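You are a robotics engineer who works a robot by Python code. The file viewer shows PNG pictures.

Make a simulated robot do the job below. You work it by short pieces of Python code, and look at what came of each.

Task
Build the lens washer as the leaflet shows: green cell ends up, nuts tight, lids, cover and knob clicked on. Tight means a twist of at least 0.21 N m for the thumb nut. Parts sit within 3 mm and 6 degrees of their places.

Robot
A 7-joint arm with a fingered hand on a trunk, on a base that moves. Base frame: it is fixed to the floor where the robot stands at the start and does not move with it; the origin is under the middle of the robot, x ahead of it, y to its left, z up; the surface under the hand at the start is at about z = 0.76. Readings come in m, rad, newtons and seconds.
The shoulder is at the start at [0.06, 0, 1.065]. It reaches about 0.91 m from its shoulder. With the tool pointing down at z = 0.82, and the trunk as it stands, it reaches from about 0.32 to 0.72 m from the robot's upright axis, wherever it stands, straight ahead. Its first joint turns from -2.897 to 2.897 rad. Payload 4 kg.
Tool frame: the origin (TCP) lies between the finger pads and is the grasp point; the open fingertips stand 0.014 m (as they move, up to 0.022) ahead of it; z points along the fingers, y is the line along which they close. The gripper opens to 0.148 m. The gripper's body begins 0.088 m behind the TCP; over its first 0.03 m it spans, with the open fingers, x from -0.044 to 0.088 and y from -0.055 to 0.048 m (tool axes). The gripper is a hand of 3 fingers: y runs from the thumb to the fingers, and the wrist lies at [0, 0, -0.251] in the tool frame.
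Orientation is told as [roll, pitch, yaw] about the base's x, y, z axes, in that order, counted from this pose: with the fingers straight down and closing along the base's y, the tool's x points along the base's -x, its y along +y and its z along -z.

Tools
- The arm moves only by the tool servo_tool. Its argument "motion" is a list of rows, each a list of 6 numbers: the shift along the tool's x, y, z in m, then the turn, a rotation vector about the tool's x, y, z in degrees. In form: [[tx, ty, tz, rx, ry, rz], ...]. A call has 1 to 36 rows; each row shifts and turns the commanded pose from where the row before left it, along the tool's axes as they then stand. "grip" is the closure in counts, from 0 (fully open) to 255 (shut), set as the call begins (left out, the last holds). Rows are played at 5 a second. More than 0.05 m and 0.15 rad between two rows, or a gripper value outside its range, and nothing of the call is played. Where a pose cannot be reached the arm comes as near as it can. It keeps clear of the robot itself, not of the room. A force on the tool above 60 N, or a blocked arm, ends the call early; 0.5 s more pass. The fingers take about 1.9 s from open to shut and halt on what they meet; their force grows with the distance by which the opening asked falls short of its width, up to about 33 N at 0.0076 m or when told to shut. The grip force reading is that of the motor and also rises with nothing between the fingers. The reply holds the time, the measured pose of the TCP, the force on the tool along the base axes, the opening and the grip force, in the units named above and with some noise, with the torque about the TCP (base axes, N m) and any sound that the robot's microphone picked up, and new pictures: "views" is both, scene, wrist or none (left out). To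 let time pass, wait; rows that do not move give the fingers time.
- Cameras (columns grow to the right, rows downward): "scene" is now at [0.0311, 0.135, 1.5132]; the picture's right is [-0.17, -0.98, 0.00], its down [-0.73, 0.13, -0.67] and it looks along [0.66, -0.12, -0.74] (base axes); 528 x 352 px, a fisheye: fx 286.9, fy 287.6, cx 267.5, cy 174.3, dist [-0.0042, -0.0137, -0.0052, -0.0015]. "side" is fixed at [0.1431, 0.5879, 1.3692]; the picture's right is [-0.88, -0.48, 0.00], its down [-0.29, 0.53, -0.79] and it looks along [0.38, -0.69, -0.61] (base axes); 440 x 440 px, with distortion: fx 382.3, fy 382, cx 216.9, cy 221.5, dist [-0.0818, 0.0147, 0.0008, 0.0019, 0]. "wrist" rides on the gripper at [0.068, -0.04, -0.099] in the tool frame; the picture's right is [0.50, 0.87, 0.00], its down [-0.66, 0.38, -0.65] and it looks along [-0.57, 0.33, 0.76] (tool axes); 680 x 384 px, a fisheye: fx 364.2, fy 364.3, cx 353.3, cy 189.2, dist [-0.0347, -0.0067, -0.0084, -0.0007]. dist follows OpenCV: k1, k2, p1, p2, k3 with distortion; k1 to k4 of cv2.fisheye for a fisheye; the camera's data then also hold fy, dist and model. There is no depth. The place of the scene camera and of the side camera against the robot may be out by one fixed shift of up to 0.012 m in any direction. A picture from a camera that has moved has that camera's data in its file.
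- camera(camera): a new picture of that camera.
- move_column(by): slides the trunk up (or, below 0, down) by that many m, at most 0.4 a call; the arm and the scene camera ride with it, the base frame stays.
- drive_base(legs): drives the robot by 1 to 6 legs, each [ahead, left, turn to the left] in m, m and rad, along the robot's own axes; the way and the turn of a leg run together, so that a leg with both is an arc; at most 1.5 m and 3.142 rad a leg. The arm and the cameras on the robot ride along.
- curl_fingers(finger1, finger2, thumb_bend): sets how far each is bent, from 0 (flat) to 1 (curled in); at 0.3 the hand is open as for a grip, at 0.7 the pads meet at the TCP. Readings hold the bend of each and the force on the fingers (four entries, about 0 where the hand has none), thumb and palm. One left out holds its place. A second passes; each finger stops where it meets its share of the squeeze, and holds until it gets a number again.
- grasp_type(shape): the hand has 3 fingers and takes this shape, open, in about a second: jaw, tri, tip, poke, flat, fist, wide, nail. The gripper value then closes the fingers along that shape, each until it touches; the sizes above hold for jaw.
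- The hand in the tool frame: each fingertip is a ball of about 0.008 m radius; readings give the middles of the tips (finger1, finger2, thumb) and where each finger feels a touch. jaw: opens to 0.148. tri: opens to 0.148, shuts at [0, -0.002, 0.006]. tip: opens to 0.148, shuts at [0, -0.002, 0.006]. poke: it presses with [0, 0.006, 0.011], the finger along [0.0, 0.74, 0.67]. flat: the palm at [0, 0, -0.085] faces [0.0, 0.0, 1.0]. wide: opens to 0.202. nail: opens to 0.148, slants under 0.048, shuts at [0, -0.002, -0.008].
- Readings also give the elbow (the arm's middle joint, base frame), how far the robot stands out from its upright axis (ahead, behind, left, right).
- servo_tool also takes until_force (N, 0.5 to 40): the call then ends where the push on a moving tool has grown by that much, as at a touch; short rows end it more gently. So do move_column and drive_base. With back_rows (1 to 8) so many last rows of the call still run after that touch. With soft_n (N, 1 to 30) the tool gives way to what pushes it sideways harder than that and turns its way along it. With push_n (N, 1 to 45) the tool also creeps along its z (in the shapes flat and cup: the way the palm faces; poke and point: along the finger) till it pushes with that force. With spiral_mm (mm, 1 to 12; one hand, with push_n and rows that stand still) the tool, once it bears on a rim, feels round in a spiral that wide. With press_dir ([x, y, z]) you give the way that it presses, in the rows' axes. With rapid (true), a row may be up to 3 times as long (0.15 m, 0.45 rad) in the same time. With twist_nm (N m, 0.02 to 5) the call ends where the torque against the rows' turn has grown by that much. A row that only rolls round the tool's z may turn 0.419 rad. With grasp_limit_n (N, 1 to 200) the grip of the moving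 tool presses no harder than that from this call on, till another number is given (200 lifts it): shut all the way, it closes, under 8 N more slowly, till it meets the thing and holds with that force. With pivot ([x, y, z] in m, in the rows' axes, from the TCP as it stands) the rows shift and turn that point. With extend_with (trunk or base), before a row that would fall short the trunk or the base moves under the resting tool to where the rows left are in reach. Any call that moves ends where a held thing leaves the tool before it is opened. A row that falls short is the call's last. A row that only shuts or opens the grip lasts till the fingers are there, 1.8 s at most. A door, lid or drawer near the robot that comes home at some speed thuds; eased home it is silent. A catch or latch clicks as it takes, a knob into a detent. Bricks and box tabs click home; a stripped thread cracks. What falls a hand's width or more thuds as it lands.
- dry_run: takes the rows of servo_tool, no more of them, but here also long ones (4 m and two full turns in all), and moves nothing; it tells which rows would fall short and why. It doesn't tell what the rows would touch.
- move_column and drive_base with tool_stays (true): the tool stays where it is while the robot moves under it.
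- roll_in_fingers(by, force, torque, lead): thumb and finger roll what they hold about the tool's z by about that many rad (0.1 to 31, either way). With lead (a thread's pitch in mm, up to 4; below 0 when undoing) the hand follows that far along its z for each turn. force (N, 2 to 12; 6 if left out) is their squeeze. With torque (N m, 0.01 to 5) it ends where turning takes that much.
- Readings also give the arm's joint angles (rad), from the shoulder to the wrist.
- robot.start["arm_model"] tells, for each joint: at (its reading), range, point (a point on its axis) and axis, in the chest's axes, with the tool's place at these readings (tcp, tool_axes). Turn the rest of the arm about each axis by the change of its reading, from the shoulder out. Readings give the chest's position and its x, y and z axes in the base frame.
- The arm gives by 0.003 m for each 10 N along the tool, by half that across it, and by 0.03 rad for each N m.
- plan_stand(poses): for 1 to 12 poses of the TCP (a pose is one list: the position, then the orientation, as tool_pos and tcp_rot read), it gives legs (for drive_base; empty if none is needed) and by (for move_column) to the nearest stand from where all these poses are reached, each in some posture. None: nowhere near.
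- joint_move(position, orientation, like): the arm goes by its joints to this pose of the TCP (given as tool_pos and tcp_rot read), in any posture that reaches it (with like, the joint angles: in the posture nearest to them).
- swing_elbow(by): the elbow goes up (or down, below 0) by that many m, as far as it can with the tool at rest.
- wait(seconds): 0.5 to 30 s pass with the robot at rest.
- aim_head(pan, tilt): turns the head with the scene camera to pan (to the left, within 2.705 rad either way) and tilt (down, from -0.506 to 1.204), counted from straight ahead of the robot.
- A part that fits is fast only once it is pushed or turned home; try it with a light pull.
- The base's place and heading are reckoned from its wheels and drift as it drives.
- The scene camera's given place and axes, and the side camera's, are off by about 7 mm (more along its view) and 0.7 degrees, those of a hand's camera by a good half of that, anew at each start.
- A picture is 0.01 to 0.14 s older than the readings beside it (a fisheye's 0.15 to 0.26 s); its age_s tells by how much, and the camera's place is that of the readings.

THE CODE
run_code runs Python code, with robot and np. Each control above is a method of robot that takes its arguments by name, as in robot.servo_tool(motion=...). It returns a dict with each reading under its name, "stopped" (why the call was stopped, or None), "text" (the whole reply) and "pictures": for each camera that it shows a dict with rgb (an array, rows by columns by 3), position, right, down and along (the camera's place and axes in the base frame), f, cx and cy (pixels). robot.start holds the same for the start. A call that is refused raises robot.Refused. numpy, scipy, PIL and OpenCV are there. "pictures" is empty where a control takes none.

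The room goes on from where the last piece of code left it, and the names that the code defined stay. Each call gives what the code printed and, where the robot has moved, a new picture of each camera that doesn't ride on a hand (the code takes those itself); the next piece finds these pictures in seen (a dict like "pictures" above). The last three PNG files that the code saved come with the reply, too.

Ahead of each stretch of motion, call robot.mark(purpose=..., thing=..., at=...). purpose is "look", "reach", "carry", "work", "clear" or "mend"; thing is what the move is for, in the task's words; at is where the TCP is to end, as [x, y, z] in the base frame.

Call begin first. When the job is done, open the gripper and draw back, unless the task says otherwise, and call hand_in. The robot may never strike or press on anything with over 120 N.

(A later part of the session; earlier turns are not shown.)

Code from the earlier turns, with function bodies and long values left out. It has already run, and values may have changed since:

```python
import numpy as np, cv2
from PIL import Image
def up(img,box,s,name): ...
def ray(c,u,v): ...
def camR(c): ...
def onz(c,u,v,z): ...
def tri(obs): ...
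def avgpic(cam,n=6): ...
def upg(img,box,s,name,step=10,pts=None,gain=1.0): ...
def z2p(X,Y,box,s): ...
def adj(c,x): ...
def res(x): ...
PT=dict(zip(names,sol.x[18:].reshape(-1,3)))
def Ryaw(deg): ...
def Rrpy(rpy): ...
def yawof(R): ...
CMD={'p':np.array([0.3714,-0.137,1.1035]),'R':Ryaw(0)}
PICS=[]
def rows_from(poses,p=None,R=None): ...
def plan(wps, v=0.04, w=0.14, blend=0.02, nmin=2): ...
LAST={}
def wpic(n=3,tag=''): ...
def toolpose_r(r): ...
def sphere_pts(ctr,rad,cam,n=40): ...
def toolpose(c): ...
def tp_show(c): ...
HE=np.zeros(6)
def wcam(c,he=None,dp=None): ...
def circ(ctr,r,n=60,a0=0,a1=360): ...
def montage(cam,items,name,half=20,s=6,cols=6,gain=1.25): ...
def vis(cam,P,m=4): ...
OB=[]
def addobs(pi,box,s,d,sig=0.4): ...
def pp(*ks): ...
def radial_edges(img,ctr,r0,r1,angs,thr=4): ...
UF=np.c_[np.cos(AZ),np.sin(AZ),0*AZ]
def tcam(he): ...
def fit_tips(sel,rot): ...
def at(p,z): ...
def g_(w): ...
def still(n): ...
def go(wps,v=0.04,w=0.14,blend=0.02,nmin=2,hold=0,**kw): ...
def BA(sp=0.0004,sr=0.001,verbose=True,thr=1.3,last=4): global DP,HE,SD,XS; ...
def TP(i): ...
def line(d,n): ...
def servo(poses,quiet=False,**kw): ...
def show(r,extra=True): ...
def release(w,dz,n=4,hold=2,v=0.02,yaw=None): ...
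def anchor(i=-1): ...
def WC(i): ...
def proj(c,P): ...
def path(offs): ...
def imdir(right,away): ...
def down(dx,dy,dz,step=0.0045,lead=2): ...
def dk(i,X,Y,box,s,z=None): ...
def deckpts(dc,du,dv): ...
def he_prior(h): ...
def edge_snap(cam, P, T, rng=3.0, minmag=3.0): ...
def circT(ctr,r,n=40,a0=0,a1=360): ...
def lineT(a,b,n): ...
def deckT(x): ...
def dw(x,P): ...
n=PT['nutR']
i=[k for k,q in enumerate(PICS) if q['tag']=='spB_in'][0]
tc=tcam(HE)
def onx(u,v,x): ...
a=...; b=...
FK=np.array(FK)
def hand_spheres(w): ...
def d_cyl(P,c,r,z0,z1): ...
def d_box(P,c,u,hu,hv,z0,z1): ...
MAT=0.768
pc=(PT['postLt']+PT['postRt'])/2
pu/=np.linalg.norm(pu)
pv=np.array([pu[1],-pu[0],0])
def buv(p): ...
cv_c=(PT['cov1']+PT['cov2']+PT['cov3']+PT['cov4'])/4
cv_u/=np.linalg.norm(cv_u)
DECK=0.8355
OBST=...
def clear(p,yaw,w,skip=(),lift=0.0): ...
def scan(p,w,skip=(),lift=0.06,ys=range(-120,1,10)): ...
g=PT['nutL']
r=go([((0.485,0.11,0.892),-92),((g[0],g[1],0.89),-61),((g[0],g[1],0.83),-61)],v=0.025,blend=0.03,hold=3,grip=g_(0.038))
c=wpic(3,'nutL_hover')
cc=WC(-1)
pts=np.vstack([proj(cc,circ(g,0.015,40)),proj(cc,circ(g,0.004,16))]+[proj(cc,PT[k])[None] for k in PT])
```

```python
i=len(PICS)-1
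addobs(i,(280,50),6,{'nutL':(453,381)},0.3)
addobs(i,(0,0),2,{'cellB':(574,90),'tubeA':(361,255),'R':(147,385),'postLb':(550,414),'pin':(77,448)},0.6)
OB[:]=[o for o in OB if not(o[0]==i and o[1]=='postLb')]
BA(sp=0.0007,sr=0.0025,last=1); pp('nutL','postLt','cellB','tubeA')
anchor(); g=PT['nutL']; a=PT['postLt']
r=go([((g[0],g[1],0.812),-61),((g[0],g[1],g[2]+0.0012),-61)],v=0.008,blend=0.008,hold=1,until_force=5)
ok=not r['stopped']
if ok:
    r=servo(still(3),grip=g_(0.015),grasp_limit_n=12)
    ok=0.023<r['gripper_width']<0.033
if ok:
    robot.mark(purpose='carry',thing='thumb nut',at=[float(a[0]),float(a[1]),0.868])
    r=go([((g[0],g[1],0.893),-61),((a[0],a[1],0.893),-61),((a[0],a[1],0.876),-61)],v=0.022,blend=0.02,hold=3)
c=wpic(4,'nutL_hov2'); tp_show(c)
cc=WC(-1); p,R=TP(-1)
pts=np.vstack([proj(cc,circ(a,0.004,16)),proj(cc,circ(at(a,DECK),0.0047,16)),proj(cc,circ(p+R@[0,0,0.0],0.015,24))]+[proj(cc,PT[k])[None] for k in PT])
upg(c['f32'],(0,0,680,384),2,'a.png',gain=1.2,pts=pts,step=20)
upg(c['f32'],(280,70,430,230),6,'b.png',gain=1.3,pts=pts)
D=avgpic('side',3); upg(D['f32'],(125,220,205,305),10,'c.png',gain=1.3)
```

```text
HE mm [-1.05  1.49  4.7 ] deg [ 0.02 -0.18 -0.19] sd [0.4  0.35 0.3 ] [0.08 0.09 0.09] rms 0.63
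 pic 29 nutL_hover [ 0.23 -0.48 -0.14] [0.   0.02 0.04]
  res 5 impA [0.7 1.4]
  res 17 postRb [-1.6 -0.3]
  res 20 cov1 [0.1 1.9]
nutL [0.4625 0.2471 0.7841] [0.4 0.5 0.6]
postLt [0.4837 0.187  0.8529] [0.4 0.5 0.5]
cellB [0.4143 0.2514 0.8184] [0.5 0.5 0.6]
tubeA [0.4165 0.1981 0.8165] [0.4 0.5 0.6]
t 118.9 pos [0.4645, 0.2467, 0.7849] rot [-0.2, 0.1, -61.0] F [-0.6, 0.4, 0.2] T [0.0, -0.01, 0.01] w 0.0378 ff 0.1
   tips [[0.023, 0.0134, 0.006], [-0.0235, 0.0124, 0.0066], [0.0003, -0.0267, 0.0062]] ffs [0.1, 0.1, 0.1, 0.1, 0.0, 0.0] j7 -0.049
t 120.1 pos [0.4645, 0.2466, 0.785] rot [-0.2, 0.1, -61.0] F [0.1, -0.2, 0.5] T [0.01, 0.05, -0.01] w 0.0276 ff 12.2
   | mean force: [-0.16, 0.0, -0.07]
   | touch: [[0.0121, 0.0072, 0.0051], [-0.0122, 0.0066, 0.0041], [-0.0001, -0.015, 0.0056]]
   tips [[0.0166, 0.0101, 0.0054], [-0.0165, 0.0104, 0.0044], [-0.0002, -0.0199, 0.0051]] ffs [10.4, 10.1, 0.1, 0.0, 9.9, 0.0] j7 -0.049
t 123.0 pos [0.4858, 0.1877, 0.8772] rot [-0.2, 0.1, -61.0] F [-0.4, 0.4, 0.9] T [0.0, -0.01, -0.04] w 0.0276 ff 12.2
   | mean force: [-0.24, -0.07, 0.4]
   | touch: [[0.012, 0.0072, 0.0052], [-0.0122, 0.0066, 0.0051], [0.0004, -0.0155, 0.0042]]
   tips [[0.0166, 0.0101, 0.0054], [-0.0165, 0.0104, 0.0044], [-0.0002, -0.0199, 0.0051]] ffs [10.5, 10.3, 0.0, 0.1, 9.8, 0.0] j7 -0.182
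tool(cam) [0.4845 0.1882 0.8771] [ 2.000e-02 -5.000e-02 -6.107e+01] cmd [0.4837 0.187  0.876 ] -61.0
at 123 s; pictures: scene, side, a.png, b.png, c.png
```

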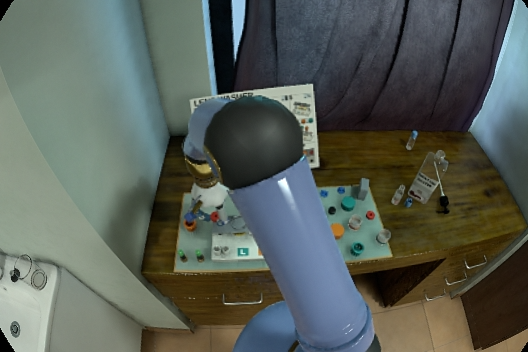

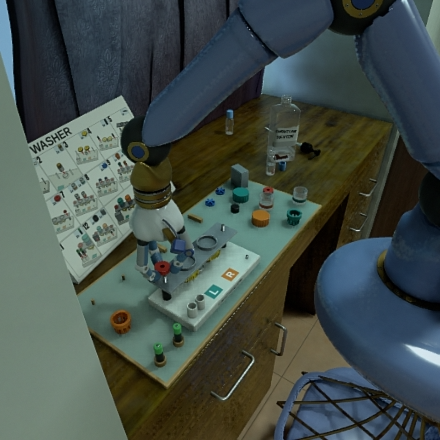

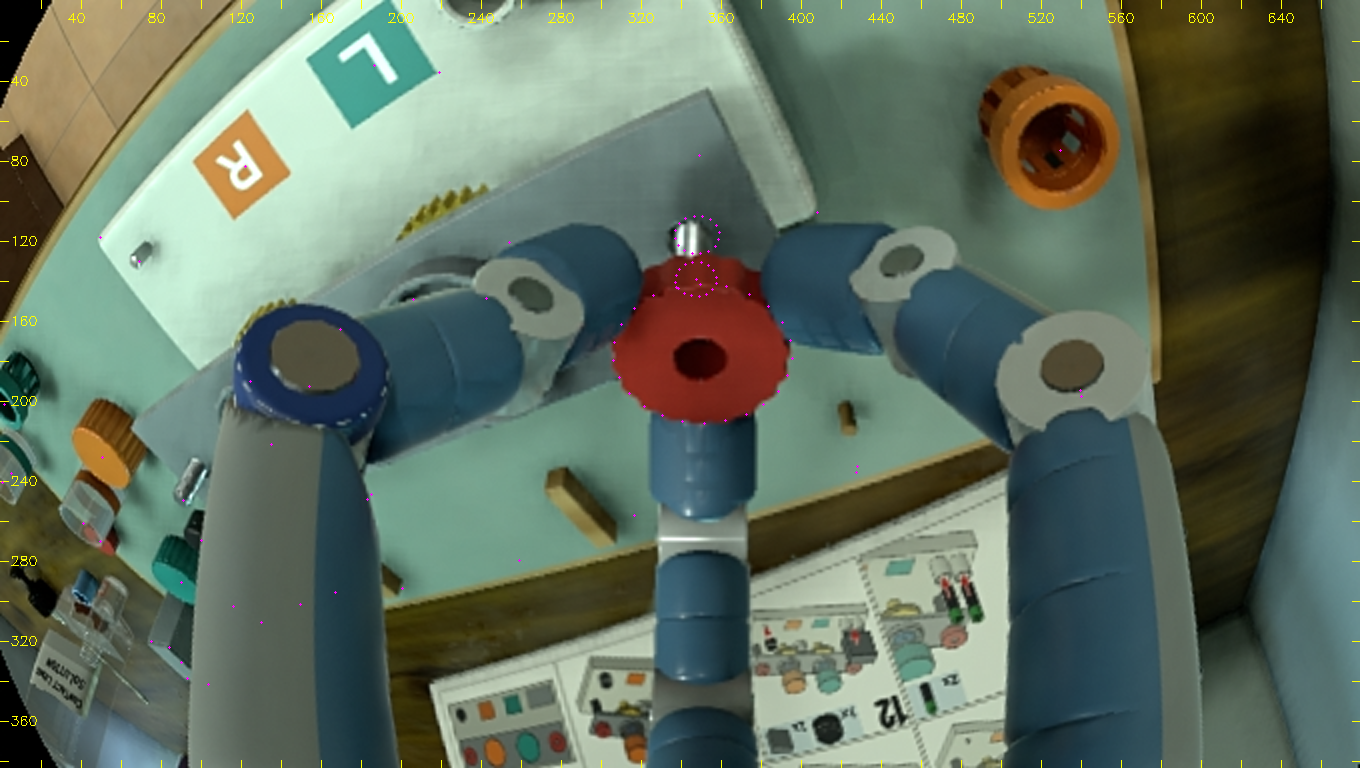

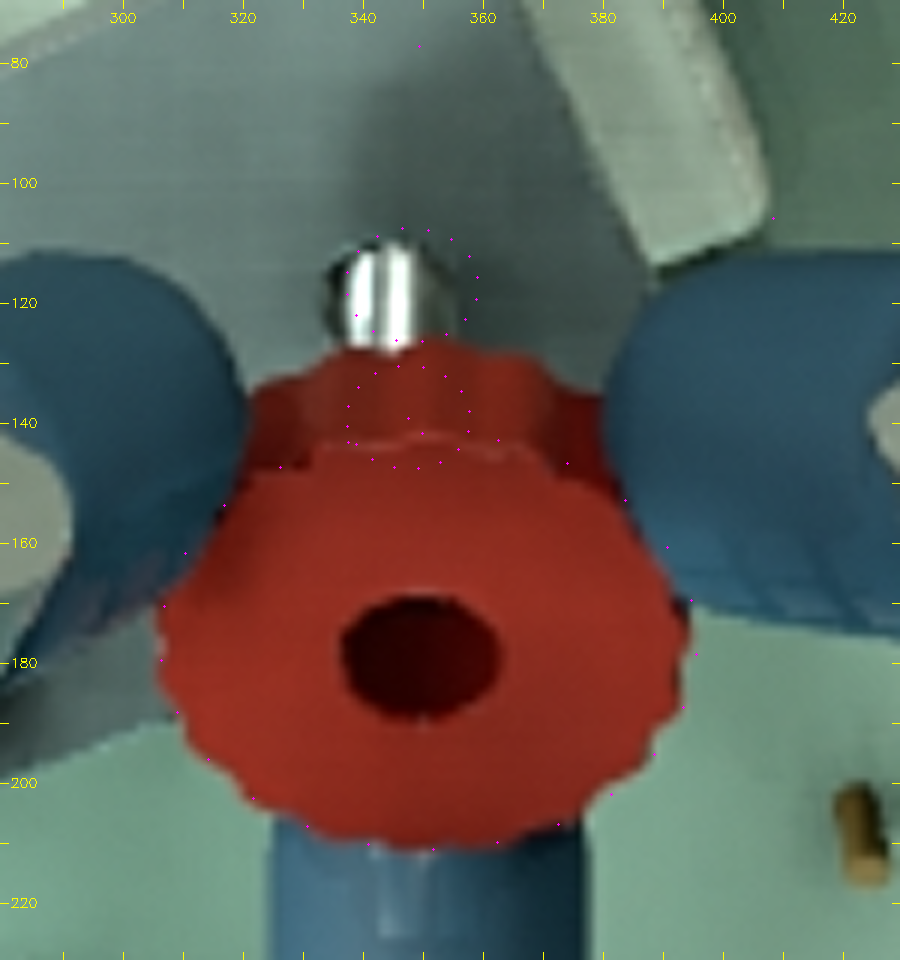

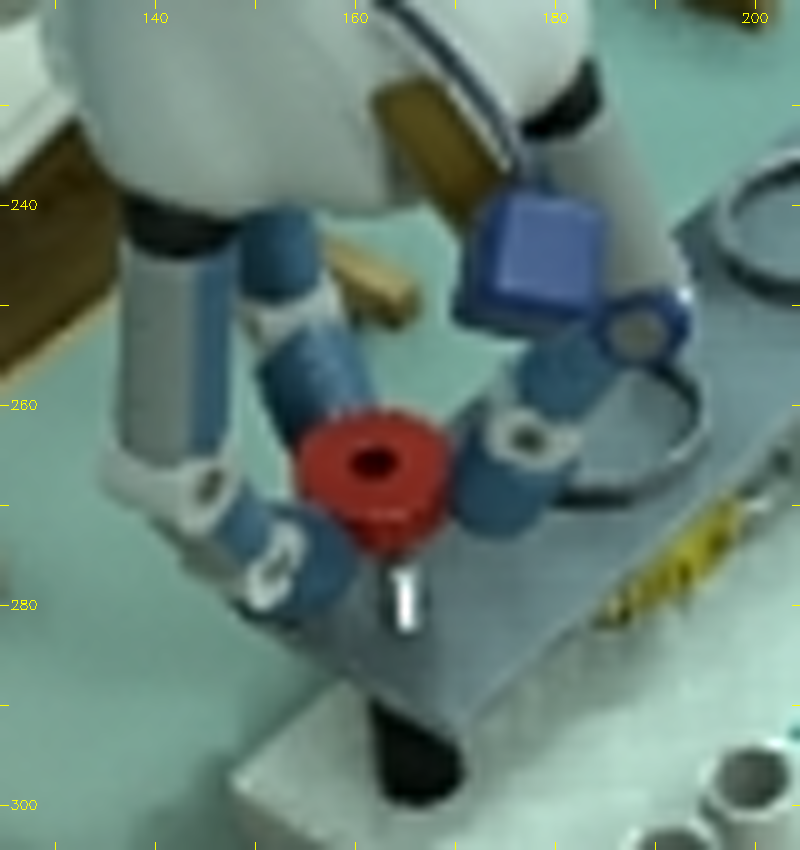

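```python
anchor(); d=imdir(-0.0021,-0.0003)
r=servo(down(d[0],d[1],-0.02,step=0.002),until_force=3)
c=wpic(3,'nutL_on'); tp_show(c)
cc=WC(-1); p,R=TP(-1)
pts=np.vstack([proj(cc,circ(a,0.004,16)),proj(cc,circ(at(a,DECK),0.0047,16)),proj(cc,circ(p+R@[0,0,0.0],0.015,24))])
upg(c['f32'],(280,70,430,230),6,'b.png',gain=1.3,pts=pts)
D=avgpic('side',3); upg(D['f32'],(125,220,205,305),10,'c.png',gain=1.3)
```

```text
t 126.2 pos [0.484, 0.186, 0.8564] rot [-0.2, 0.1, -61.0] F [0.5, -0.2, -1.1] T [0.0, 0.02, 0.01] w 0.0273 ff 11.9
   | touch: [[0.0122, 0.0072, 0.0045], [-0.0125, 0.0067, 0.005], [0.0003, -0.0149, 0.0046]]
   | stopped in row 12: the force on the tool changed by as much as was asked; the commanded pose now lies on the row's line, as far along as the tool got
   tips [[0.0166, 0.0101, 0.0054], [-0.0165, 0.0104, 0.0044], [-0.0002, -0.0199, 0.0051]] ffs [10.4, 10.6, 0.0, 0.0, 9.5, 0.0] j7 -0.188
tool(cam) [0.4848 0.1844 0.8565] [-1.400e-01 -2.000e-02 -6.103e+01] cmd [0.4832 0.1865 0.8564] -61.0
at 126 s; pictures: scene, side, b.png, c.png
```

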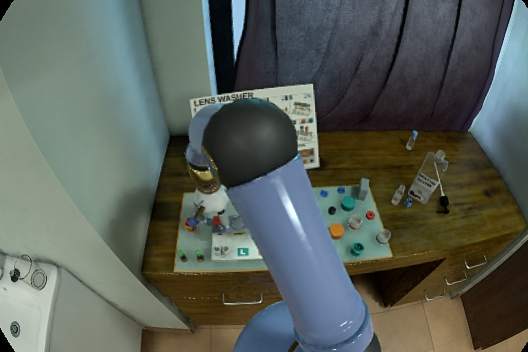

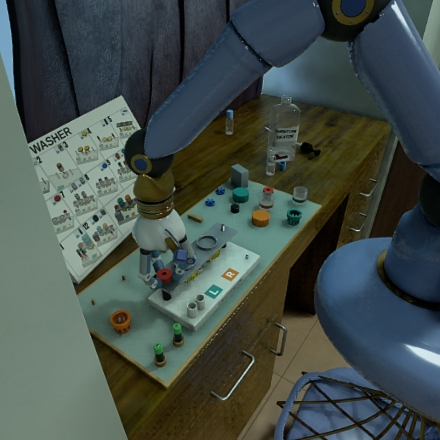

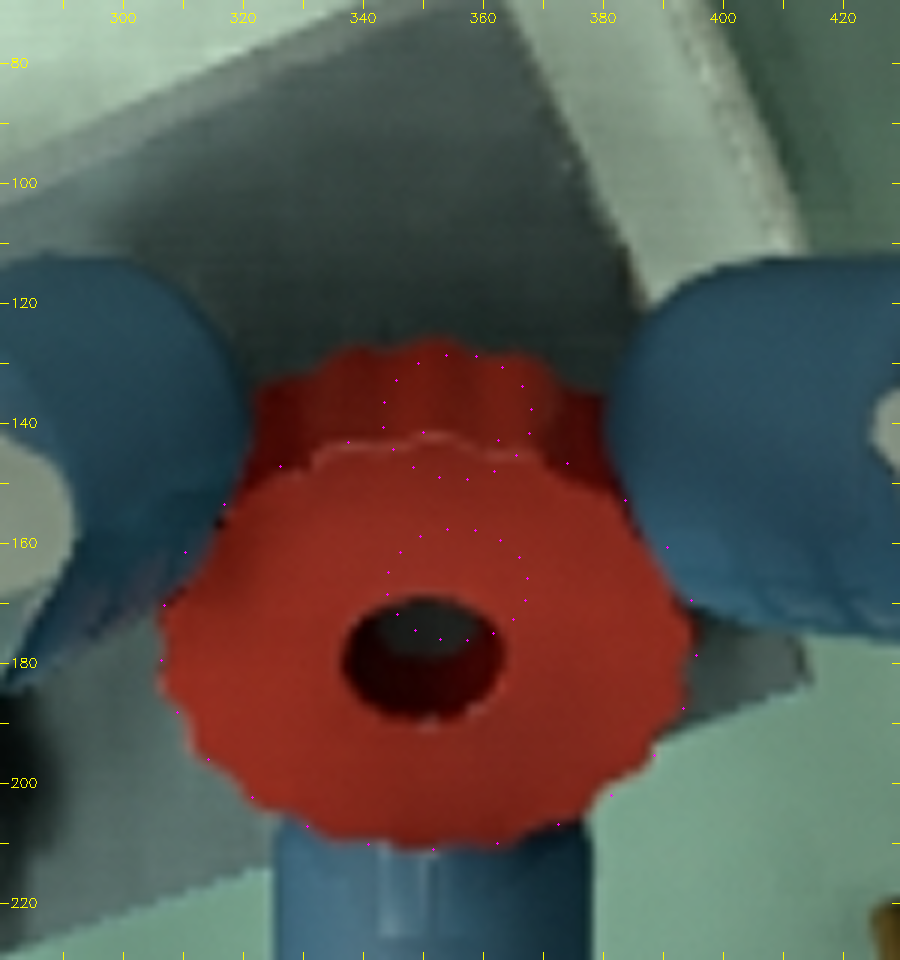

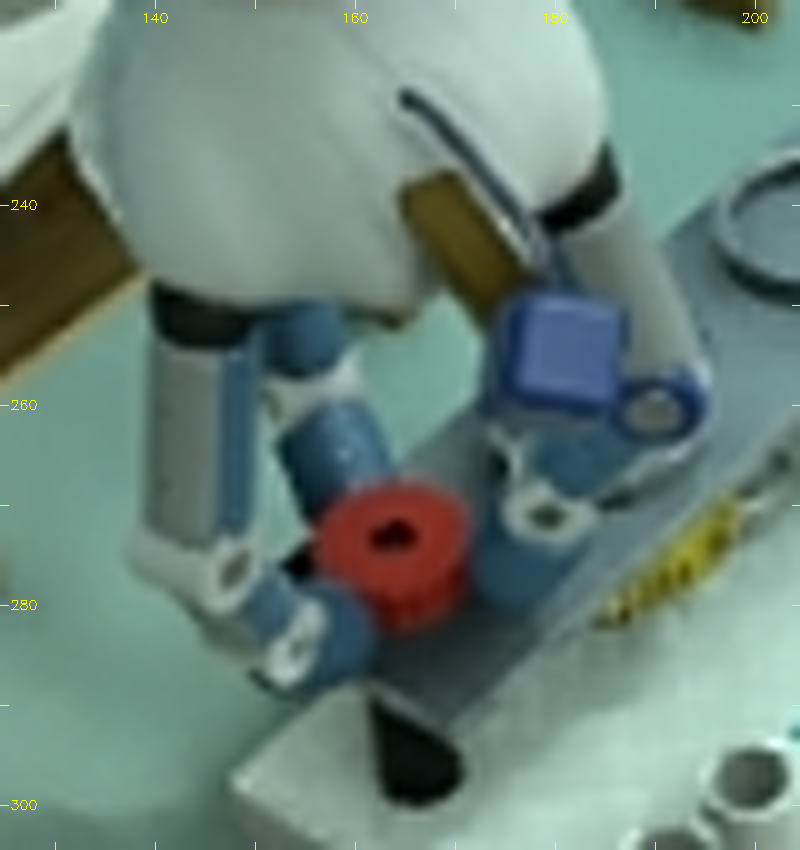

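```python
robot.mark(purpose='work',thing='thumb nut',at=[0.4837,0.187,0.852])
r=robot.roll_in_fingers(by=12,force=8,torque=0.28,lead=1.25); LAST['r']=r; show(r); print(r['stopped'])
CMD['p']=np.array(r['tool_pos']); 
c=wpic(3,'nutL_roll'); tp_show(c)
upg(c['f32'],(230,70,480,260),4,'b.png',gain=1.3)
D=avgpic('side',3); upg(D['f32'],(125,220,205,305),8,'c.png',gain=1.3)
```

```text
t 165.0 pos [0.4842, 0.1854, 0.8541] rot [0.1, -0.5, 150.9] F [0.9, 0.0, -0.1] T [0.0, 0.0, -0.03] w 0.0362 ff 0.0
   | mean force: [0.24, -0.08, -0.02]
   | fingers rolled: 12.008
   | strokes: 5
   tips [[0.0211, 0.0127, 0.0064], [-0.0231, 0.0127, 0.0068], [0.0, -0.026, 0.0065]] ffs [0.2, 0.1, 0.1, 0.0, 0.0, 0.1] j7 2.087
None
tool(cam) [0.4838 0.1861 0.8547] [ 1.2000e-01 -6.2000e-01  1.5096e+02] cmd [0.4842 0.1854 0.8541] -61.0
at 165 s; pictures: scene, side, b.png, c.png
```

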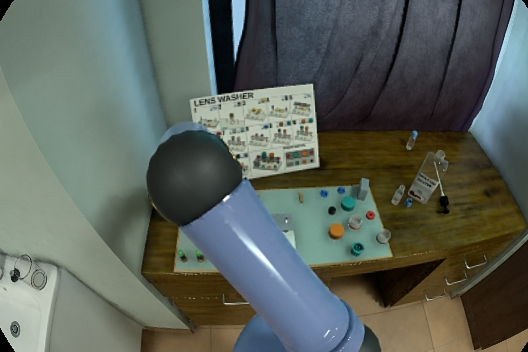

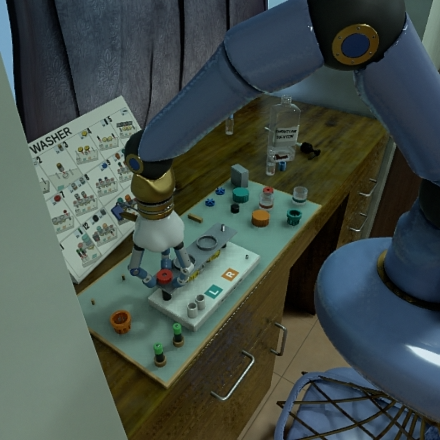

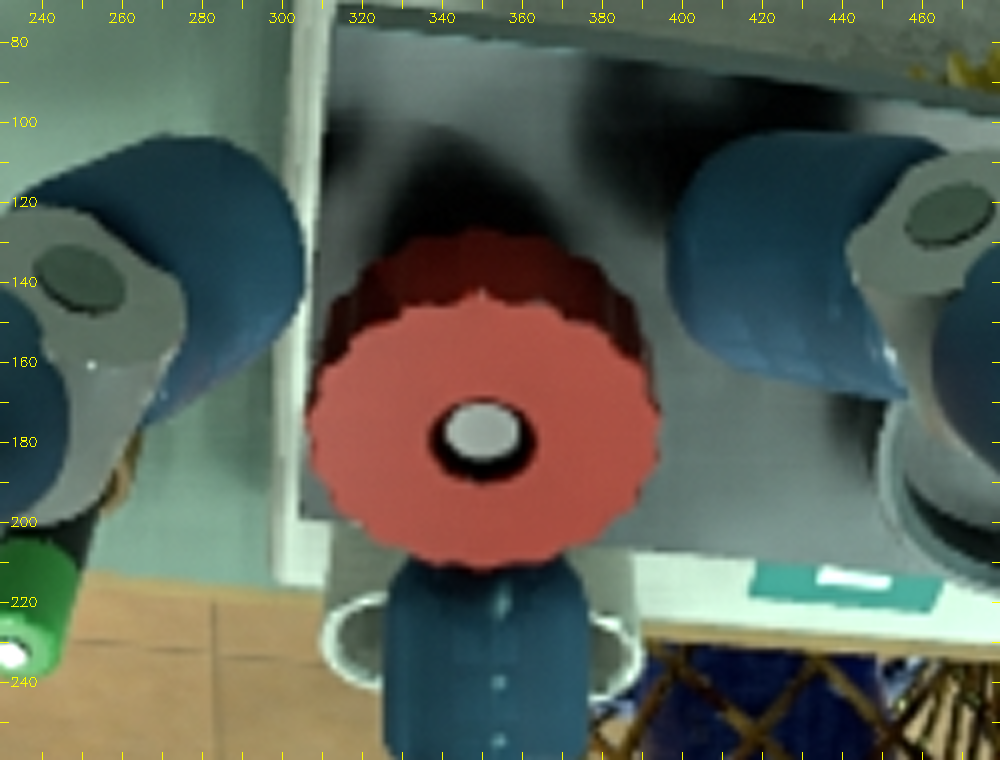

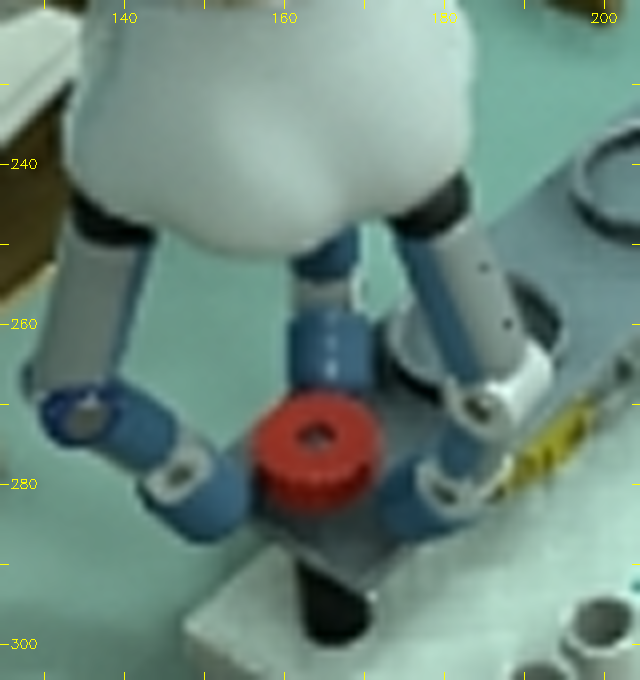

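```python
print(r['elbow'],r['joint angles'],r['stands out'])
r=robot.roll_in_fingers(by=22,force=10,torque=0.28,lead=1.25); LAST['r']=r; show(r); print(r['stopped'],r['elbow'],r['joint angles'])
CMD['p']=np.array(r['tool_pos']); CMD['R']=Rrpy(r['tcp_rot'])
c=wpic(3,'nutL_roll2'); tp_show(c)
upg(c['f32'],(230,70,480,260),4,'b.png',gain=1.3)
D=avgpic('side',3); upg(D['f32'],(125,220,205,305),8,'c.png',gain=1.3)
```

```text
[0.2322, 0.1669, 1.3071] [-0.848, 0.684, -0.583, 1.806, 0.508, 0.812, 2.087] [0.594, 0.285, 0.325, 0.261]
t 243.0 pos [0.4842, 0.1867, 0.8516] rot [0.1, -0.2, 127.8] F [-0.1, -1.0, 1.1] T [-0.01, -0.01, 0.04] w 0.0339 ff 0.0
   | mean force: [0.21, -0.68, 1.0]
   | fingers rolled: 16.092
   | strokes: 8
   | stopped: the twist at the wrist rose to the torque asked for
   tips [[0.0204, 0.0119, 0.0059], [-0.0211, 0.0128, 0.0055], [0.0006, -0.025, 0.0054]] ffs [0.1, 0.1, 0.0, 0.1, 0.0, 0.0] j7 2.475
the twist at the wrist rose to the torque asked for [0.2301, 0.1692, 1.3051] [-0.866, 0.695, -0.604, 1.808, 0.532, 0.808, 2.475]
tool(cam) [0.4834 0.188  0.8536] [ 5.0000e-02 -2.7000e-01  1.2776e+02] cmd [0.4842 0.1867 0.8516] 127.83
at 243 s; pictures: scene, side, b.png, c.png
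```

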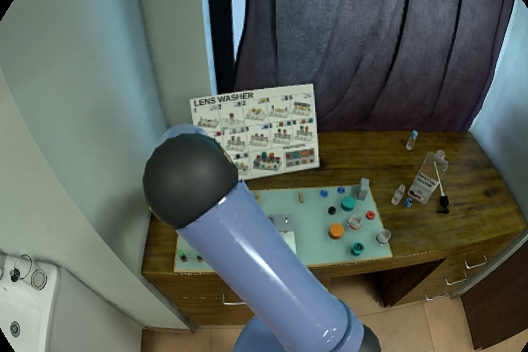

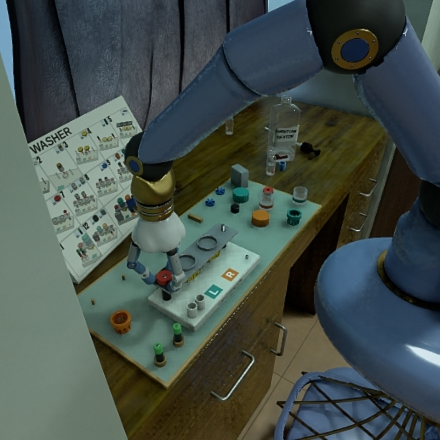

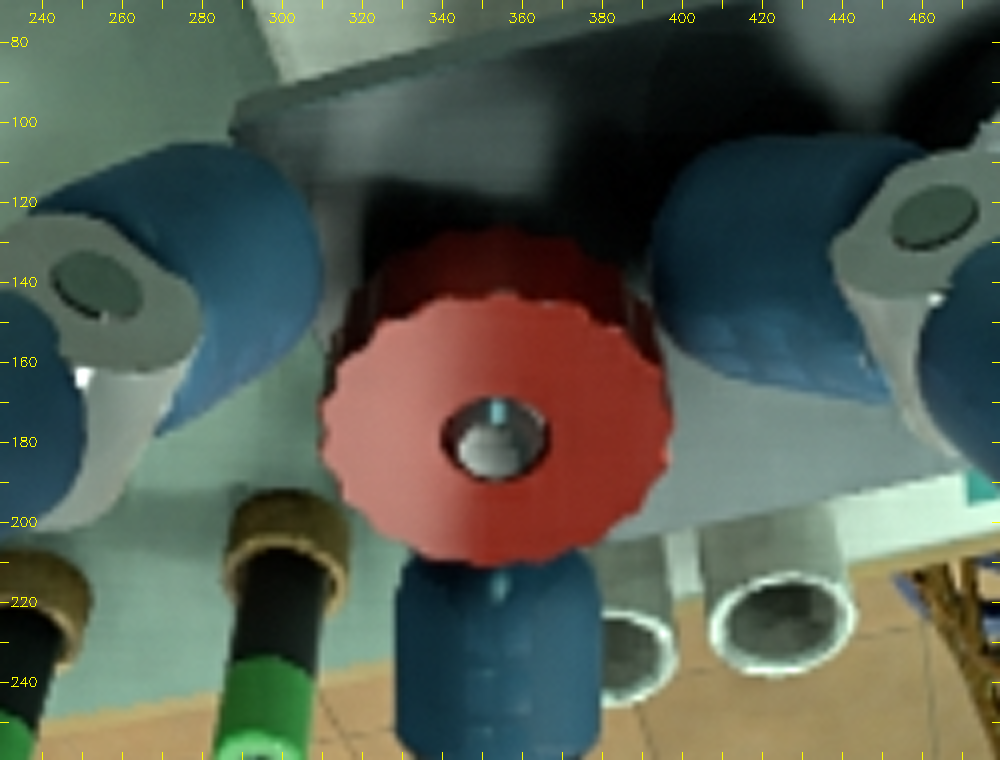

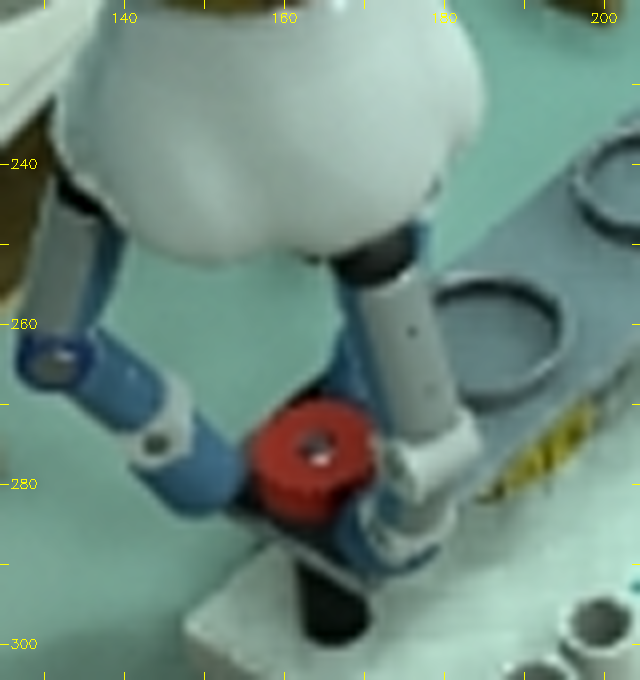

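```python
del OBST['nutL']; OBST['nutL2']=('c',PT['postLt'],0.015,DECK,DECK+0.016)
g=PT['nutR']; CMD['p']=np.array([0.4838,0.1873,0.8524])
robot.mark(purpose='clear',thing='thumb nut',at=[0.484,0.187,0.89])
r=servo(path([(0,0,z) for z in (0.004,0.014,0.03)]),grip=g_(0.040),quiet=True)
robot.mark(purpose='reach',thing='thumb nut',at=[float(g[0]),float(g[1]),0.786])
r=go([((0.484,0.17,0.90),135),((g[0],g[1]+0.02,0.89),268),((g[0],g[1],0.825),270)],v=0.04,blend=0.03,hold=3)
c=wpic(3,'nutR_hover'); tp_show(c); print(r['elbow'],r['joint angles'])
cc=WC(-1)
pts=np.vstack([proj(cc,circ(g,0.015,40)),proj(cc,circ(g,0.004,16))]+[proj(cc,PT[k])[None] for k in PT])
upg(c['f32'],(0,0,680,384),2,'a.png',gain=1.2,pts=pts,step=20)
upg(c['f32'],(280,50,430,190),6,'b.png',gain=1.3,pts=pts)
```

```text
t 249.1 pos [0.472, -0.2902, 0.824] rot [-0.2, -0.2, -90.2] F [0.6, 0.0, -0.2] T [0.01, 0.0, 0.0] w 0.0399 ff 0.1
   | mean force: [0.27, -0.28, -0.15]
   tips [[0.0244, 0.0129, 0.0056], [-0.0245, 0.0136, 0.0056], [-0.0003, -0.0285, 0.0062]] ffs [0.1, 0.1, 0.1, 0.0, 0.0, 0.0] j7 -0.709
tool(cam) [ 0.4705 -0.2897  0.8241] [-7.000e-02 -1.600e-01 -9.016e+01] cmd [ 0.4712 -0.2893  0.825 ] -90.0
[0.2802, -0.1307, 1.2834] [0.515, 0.754, -0.138, 1.642, 0.133, 0.754, -0.709]
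at 249 s; pictures: scene, side, a.png, b.png
```

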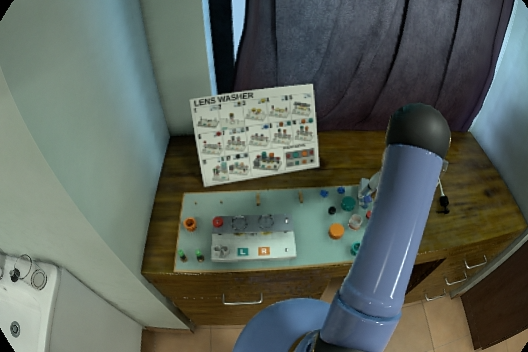

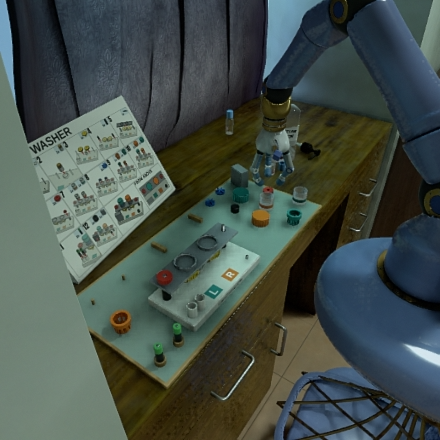

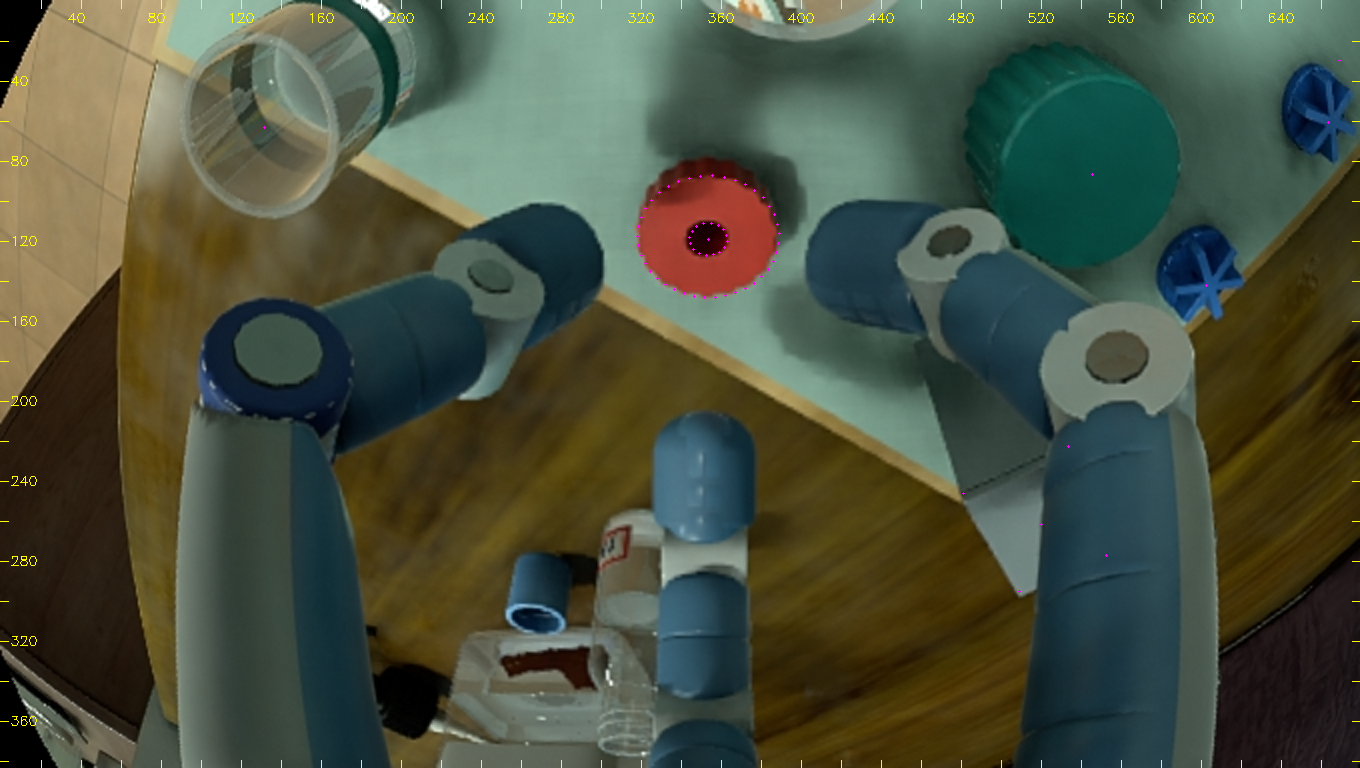

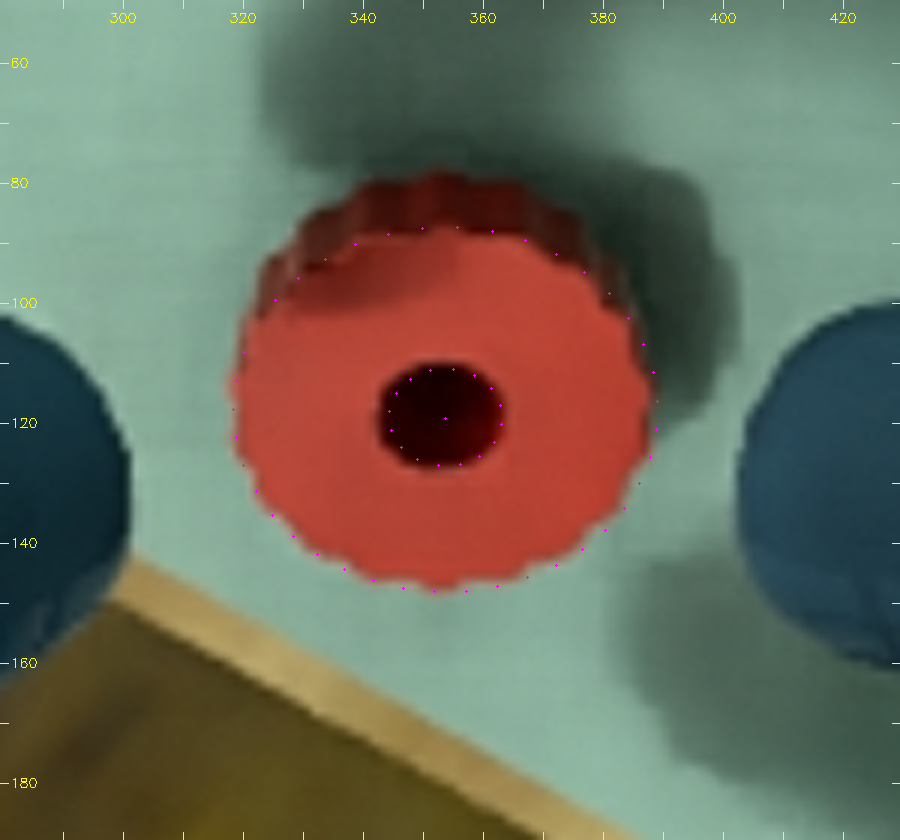

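```python
i=len(PICS)-1
addobs(i,(280,50),6,{'nutR':(441,416)},0.3)
addobs(i,(0,0),2,{'cupT':(260,124),'lidT':(1090,171),'impB':(1209,285),'impA':(1331,122),'cov1':(963,497),'cov4':(1020,596)},0.6)
BA(sp=0.0007,sr=0.0025,last=1); pp('nutR','postRt','cupT')
anchor(); g=PT['nutR']; a=PT['postRt']
r=go([((g[0],g[1],0.808),-90),((g[0],g[1],g[2]+0.0012),-90)],v=0.01,blend=0.008,hold=1)
r=servo(still(3),grip=g_(0.015),grasp_limit_n=12)
ok=0.023<r['gripper_width']<0.033
if ok:
    robot.mark(purpose='carry',thing='thumb nut',at=[float(a[0]),float(a[1]),0.857])
    r=go([((g[0],g[1],0.885),-86),((a[0],a[1],0.895),-45),((a[0],a[1],0.876),-45)],v=0.035,blend=0.035,hold=3)
c=wpic(4,'nutR_hov2'); tp_show(c)
cc=WC(-1); p,R=TP(-1)
pts=np.vstack([proj(cc,circ(a,0.004,16)),proj(cc,circ(at(a,DECK),0.004,16)),proj(cc,circ(p+R@[0,0,0.0],0.015,24))]+[proj(cc,PT[k])[None] for k in PT])
upg(c['f32'],(0,0,680,384),2,'a.png',gain=1.2,pts=pts,step=20)
upg(c['f32'],(280,70,430,230),6,'b.png',gain=1.3,pts=pts)
D=avgpic('side',3); upg(D['f32'],(180,175,260,255),10,'c.png',gain=1.3)
```

```text
HE mm [-1.02  1.65  4.7 ] deg [ 0.05 -0.19 -0.16] sd [0.38 0.34 0.3 ] [0.07 0.09 0.08] rms 0.64
 pic 34 nutR_hover [ 0.49 -0.18 -0.82] [ 0.    0.08 -0.03]
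  res 5 impA [0.7 1.5]
  res 5 lidT [ 0.  -1.4]
  res 17 postRb [-1.7 -0.2]
  res 20 cov1 [0.  2.2]
nutR [ 0.4711 -0.2891  0.7842] [0.6 0.6 0.6]
postRt [ 0.4626 -0.0044  0.853 ] [0.4 0.4 0.5]
cupT [ 0.3795 -0.2938  0.8065] [1.2 1.4 2.1]
t 250.6 pos [0.4721, -0.2903, 0.7859] rot [-0.2, -0.2, -90.3] F [0.5, -1.1, 0.6] T [0.0, 0.02, -0.02] w 0.0399 ff 0.0
   tips [[0.0244, 0.0129, 0.0056], [-0.0245, 0.0136, 0.0056], [-0.0003, -0.0285, 0.0062]] ffs [0.0, 0.0, 0.0, 0.0, 0.0, 0.0] j7 -0.712
t 251.8 pos [0.4719, -0.2902, 0.7859] rot [-0.2, -0.2, -90.2] F [0.4, -0.4, 0.8] T [0.02, -0.02, 0.01] w 0.0268 ff 12.0
   | mean force: [-0.08, -0.04, 0.17]
   | touch: [[0.0131, 0.0059, 0.0052], [-0.014, 0.0067, 0.0046], [-0.0006, -0.0138, 0.005]]
   tips [[0.0172, 0.0101, 0.0053], [-0.0166, 0.0101, 0.005], [-0.0002, -0.0193, 0.0052]] ffs [10.7, 10.7, 0.0, 0.1, 10.4, 0.0] j7 -0.712
t 255.3 pos [0.4638, -0.0061, 0.8778] rot [0.0, -0.1, -45.1] F [-0.4, -0.7, 0.1] T [0.0, 0.02, 0.02] w 0.0267 ff 12.0
   | mean force: [-0.04, 0.05, -0.64]
   | touch: [[0.0131, 0.0076, 0.0046], [-0.0134, 0.0074, 0.0054], [0.0002, -0.0143, 0.005]]
   tips [[0.0178, 0.0103, 0.0049], [-0.0166, 0.0101, 0.005], [-0.0002, -0.0193, 0.0052]] ffs [10.2, 10.0, 0.1, 0.0, 10.2, 0.0] j7 -0.735
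tool(cam) [ 0.4639 -0.0041  0.878 ] [ 4.00e-02 -1.20e-01 -4.51e+01] cmd [ 0.4626 -0.0044  0.876 ] -45.0
at 255 s; pictures: scene, side, a.png, b.png, c.png
```

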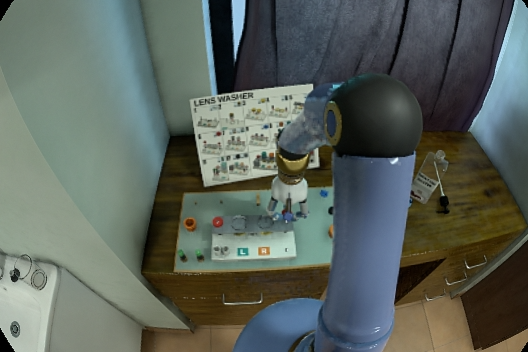

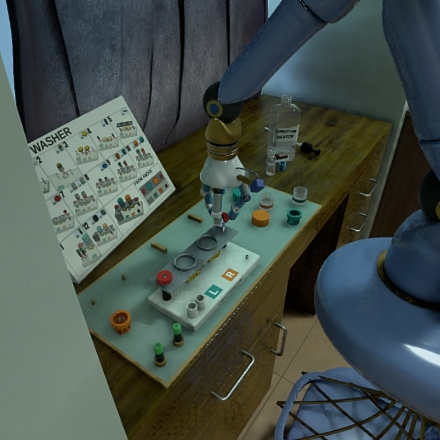

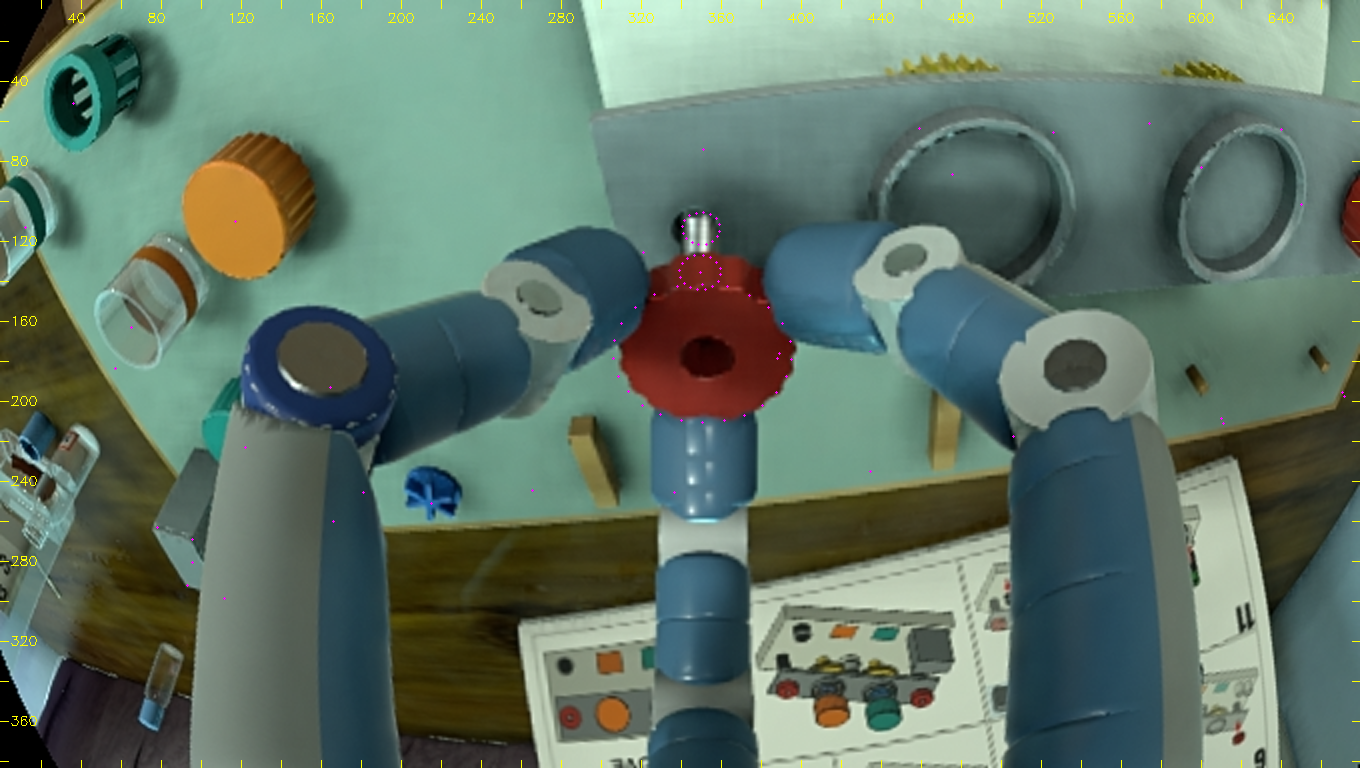

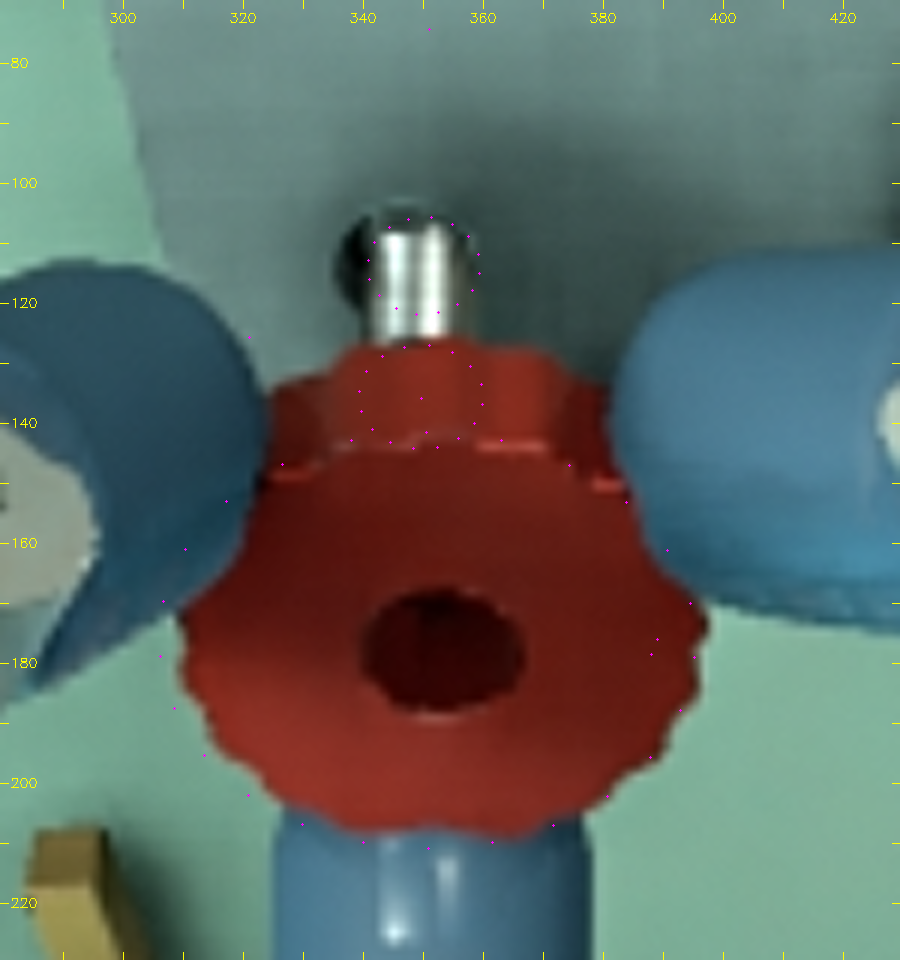

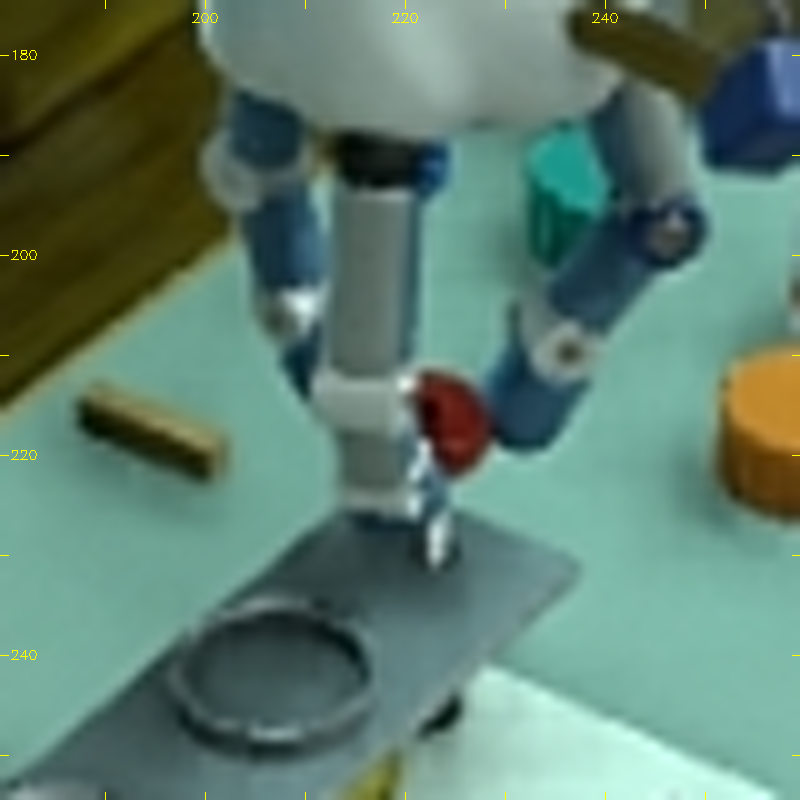

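```python
i=len(PICS)-1
addobs(i,(0,0),2,{'lidO':(233,219),'baskT':(73,101),'cupO':(131,327),'impA':(430,498)},0.7)
anchor(); d=imdir(-0.0016,-0.0017)
r=servo(down(d[0],d[1],-0.024,step=0.0025),until_force=3)
c=wpic(3,'nutR_on'); tp_show(c)
upg(c['f32'],(280,70,430,230),4,'a.png',gain=1.3)
if r['tool_pos'][2]<0.860:
    robot.mark(purpose='work',thing='thumb nut',at=[0.4626,-0.0044,0.852])
    r=robot.roll_in_fingers(by=31,force=10,torque=0.28,lead=1.25); LAST['r']=r; show(r); print(r['stopped'],r['elbow'],r['joint angles'])
    CMD['p']=np.array(r['tool_pos']); CMD['R']=Rrpy(r['tcp_rot'])
    c=wpic(3,'nutR_roll'); tp_show(c)
    upg(c['f32'],(230,70,480,260),4,'b.png',gain=1.3)
    D=avgpic('side',3); upg(D['f32'],(180,175,260,255),8,'c.png',gain=1.3)
```

```text
t 258.3 pos [0.4621, -0.0066, 0.8579] rot [0.0, -0.1, -45.1] F [0.0, 0.4, 0.5] T [0.04, -0.01, -0.03] w 0.0268 ff 12.1
   | touch: [[0.0137, 0.0069, 0.0052], [-0.0132, 0.0068, 0.0048], [0.0, -0.0135, 0.0051]]
   | stopped in row 12: the force on the tool changed by as much as was asked; the commanded pose now lies on the row's line, as far along as the tool got
   tips [[0.0178, 0.0103, 0.0049], [-0.0166, 0.0101, 0.005], [-0.0002, -0.0193, 0.0052]] ffs [10.0, 10.1, 0.1, 0.0, 10.3, 0.0] j7 -0.73
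tool(cam) [ 0.4627 -0.0043  0.8588] [  0.12  -0.14 -44.95] cmd [ 0.4618 -0.0052  0.8579] -45.0
t 319.2 pos [0.4616, -0.0041, 0.8528] rot [-0.1, -1.3, 63.9] F [0.2, 0.9, -0.2] T [0.02, 0.0, -0.03] w 0.0371 ff 0.1
   | mean force: [-0.3, 0.1, -0.4]
   | fingers rolled: 20.071
   | strokes: 7
   tips [[0.0231, 0.0125, 0.0045], [-0.0221, 0.0123, 0.0061], [0.0, -0.0259, 0.0059]] ffs [0.0, 0.0, 0.0, 0.0, 0.0, 0.1] j7 2.925
None [0.253, 0.1173, 1.3195] [-0.677, 0.653, -0.867, 2.061, 0.763, 0.768, 2.925]
tool(cam) [ 0.4626 -0.0043  0.8531] [-0.09 -1.18 63.9 ] cmd [ 0.4616 -0.0041  0.8528] 63.88
at 319 s; pictures: scene, side, a.png, b.png, c.png
```

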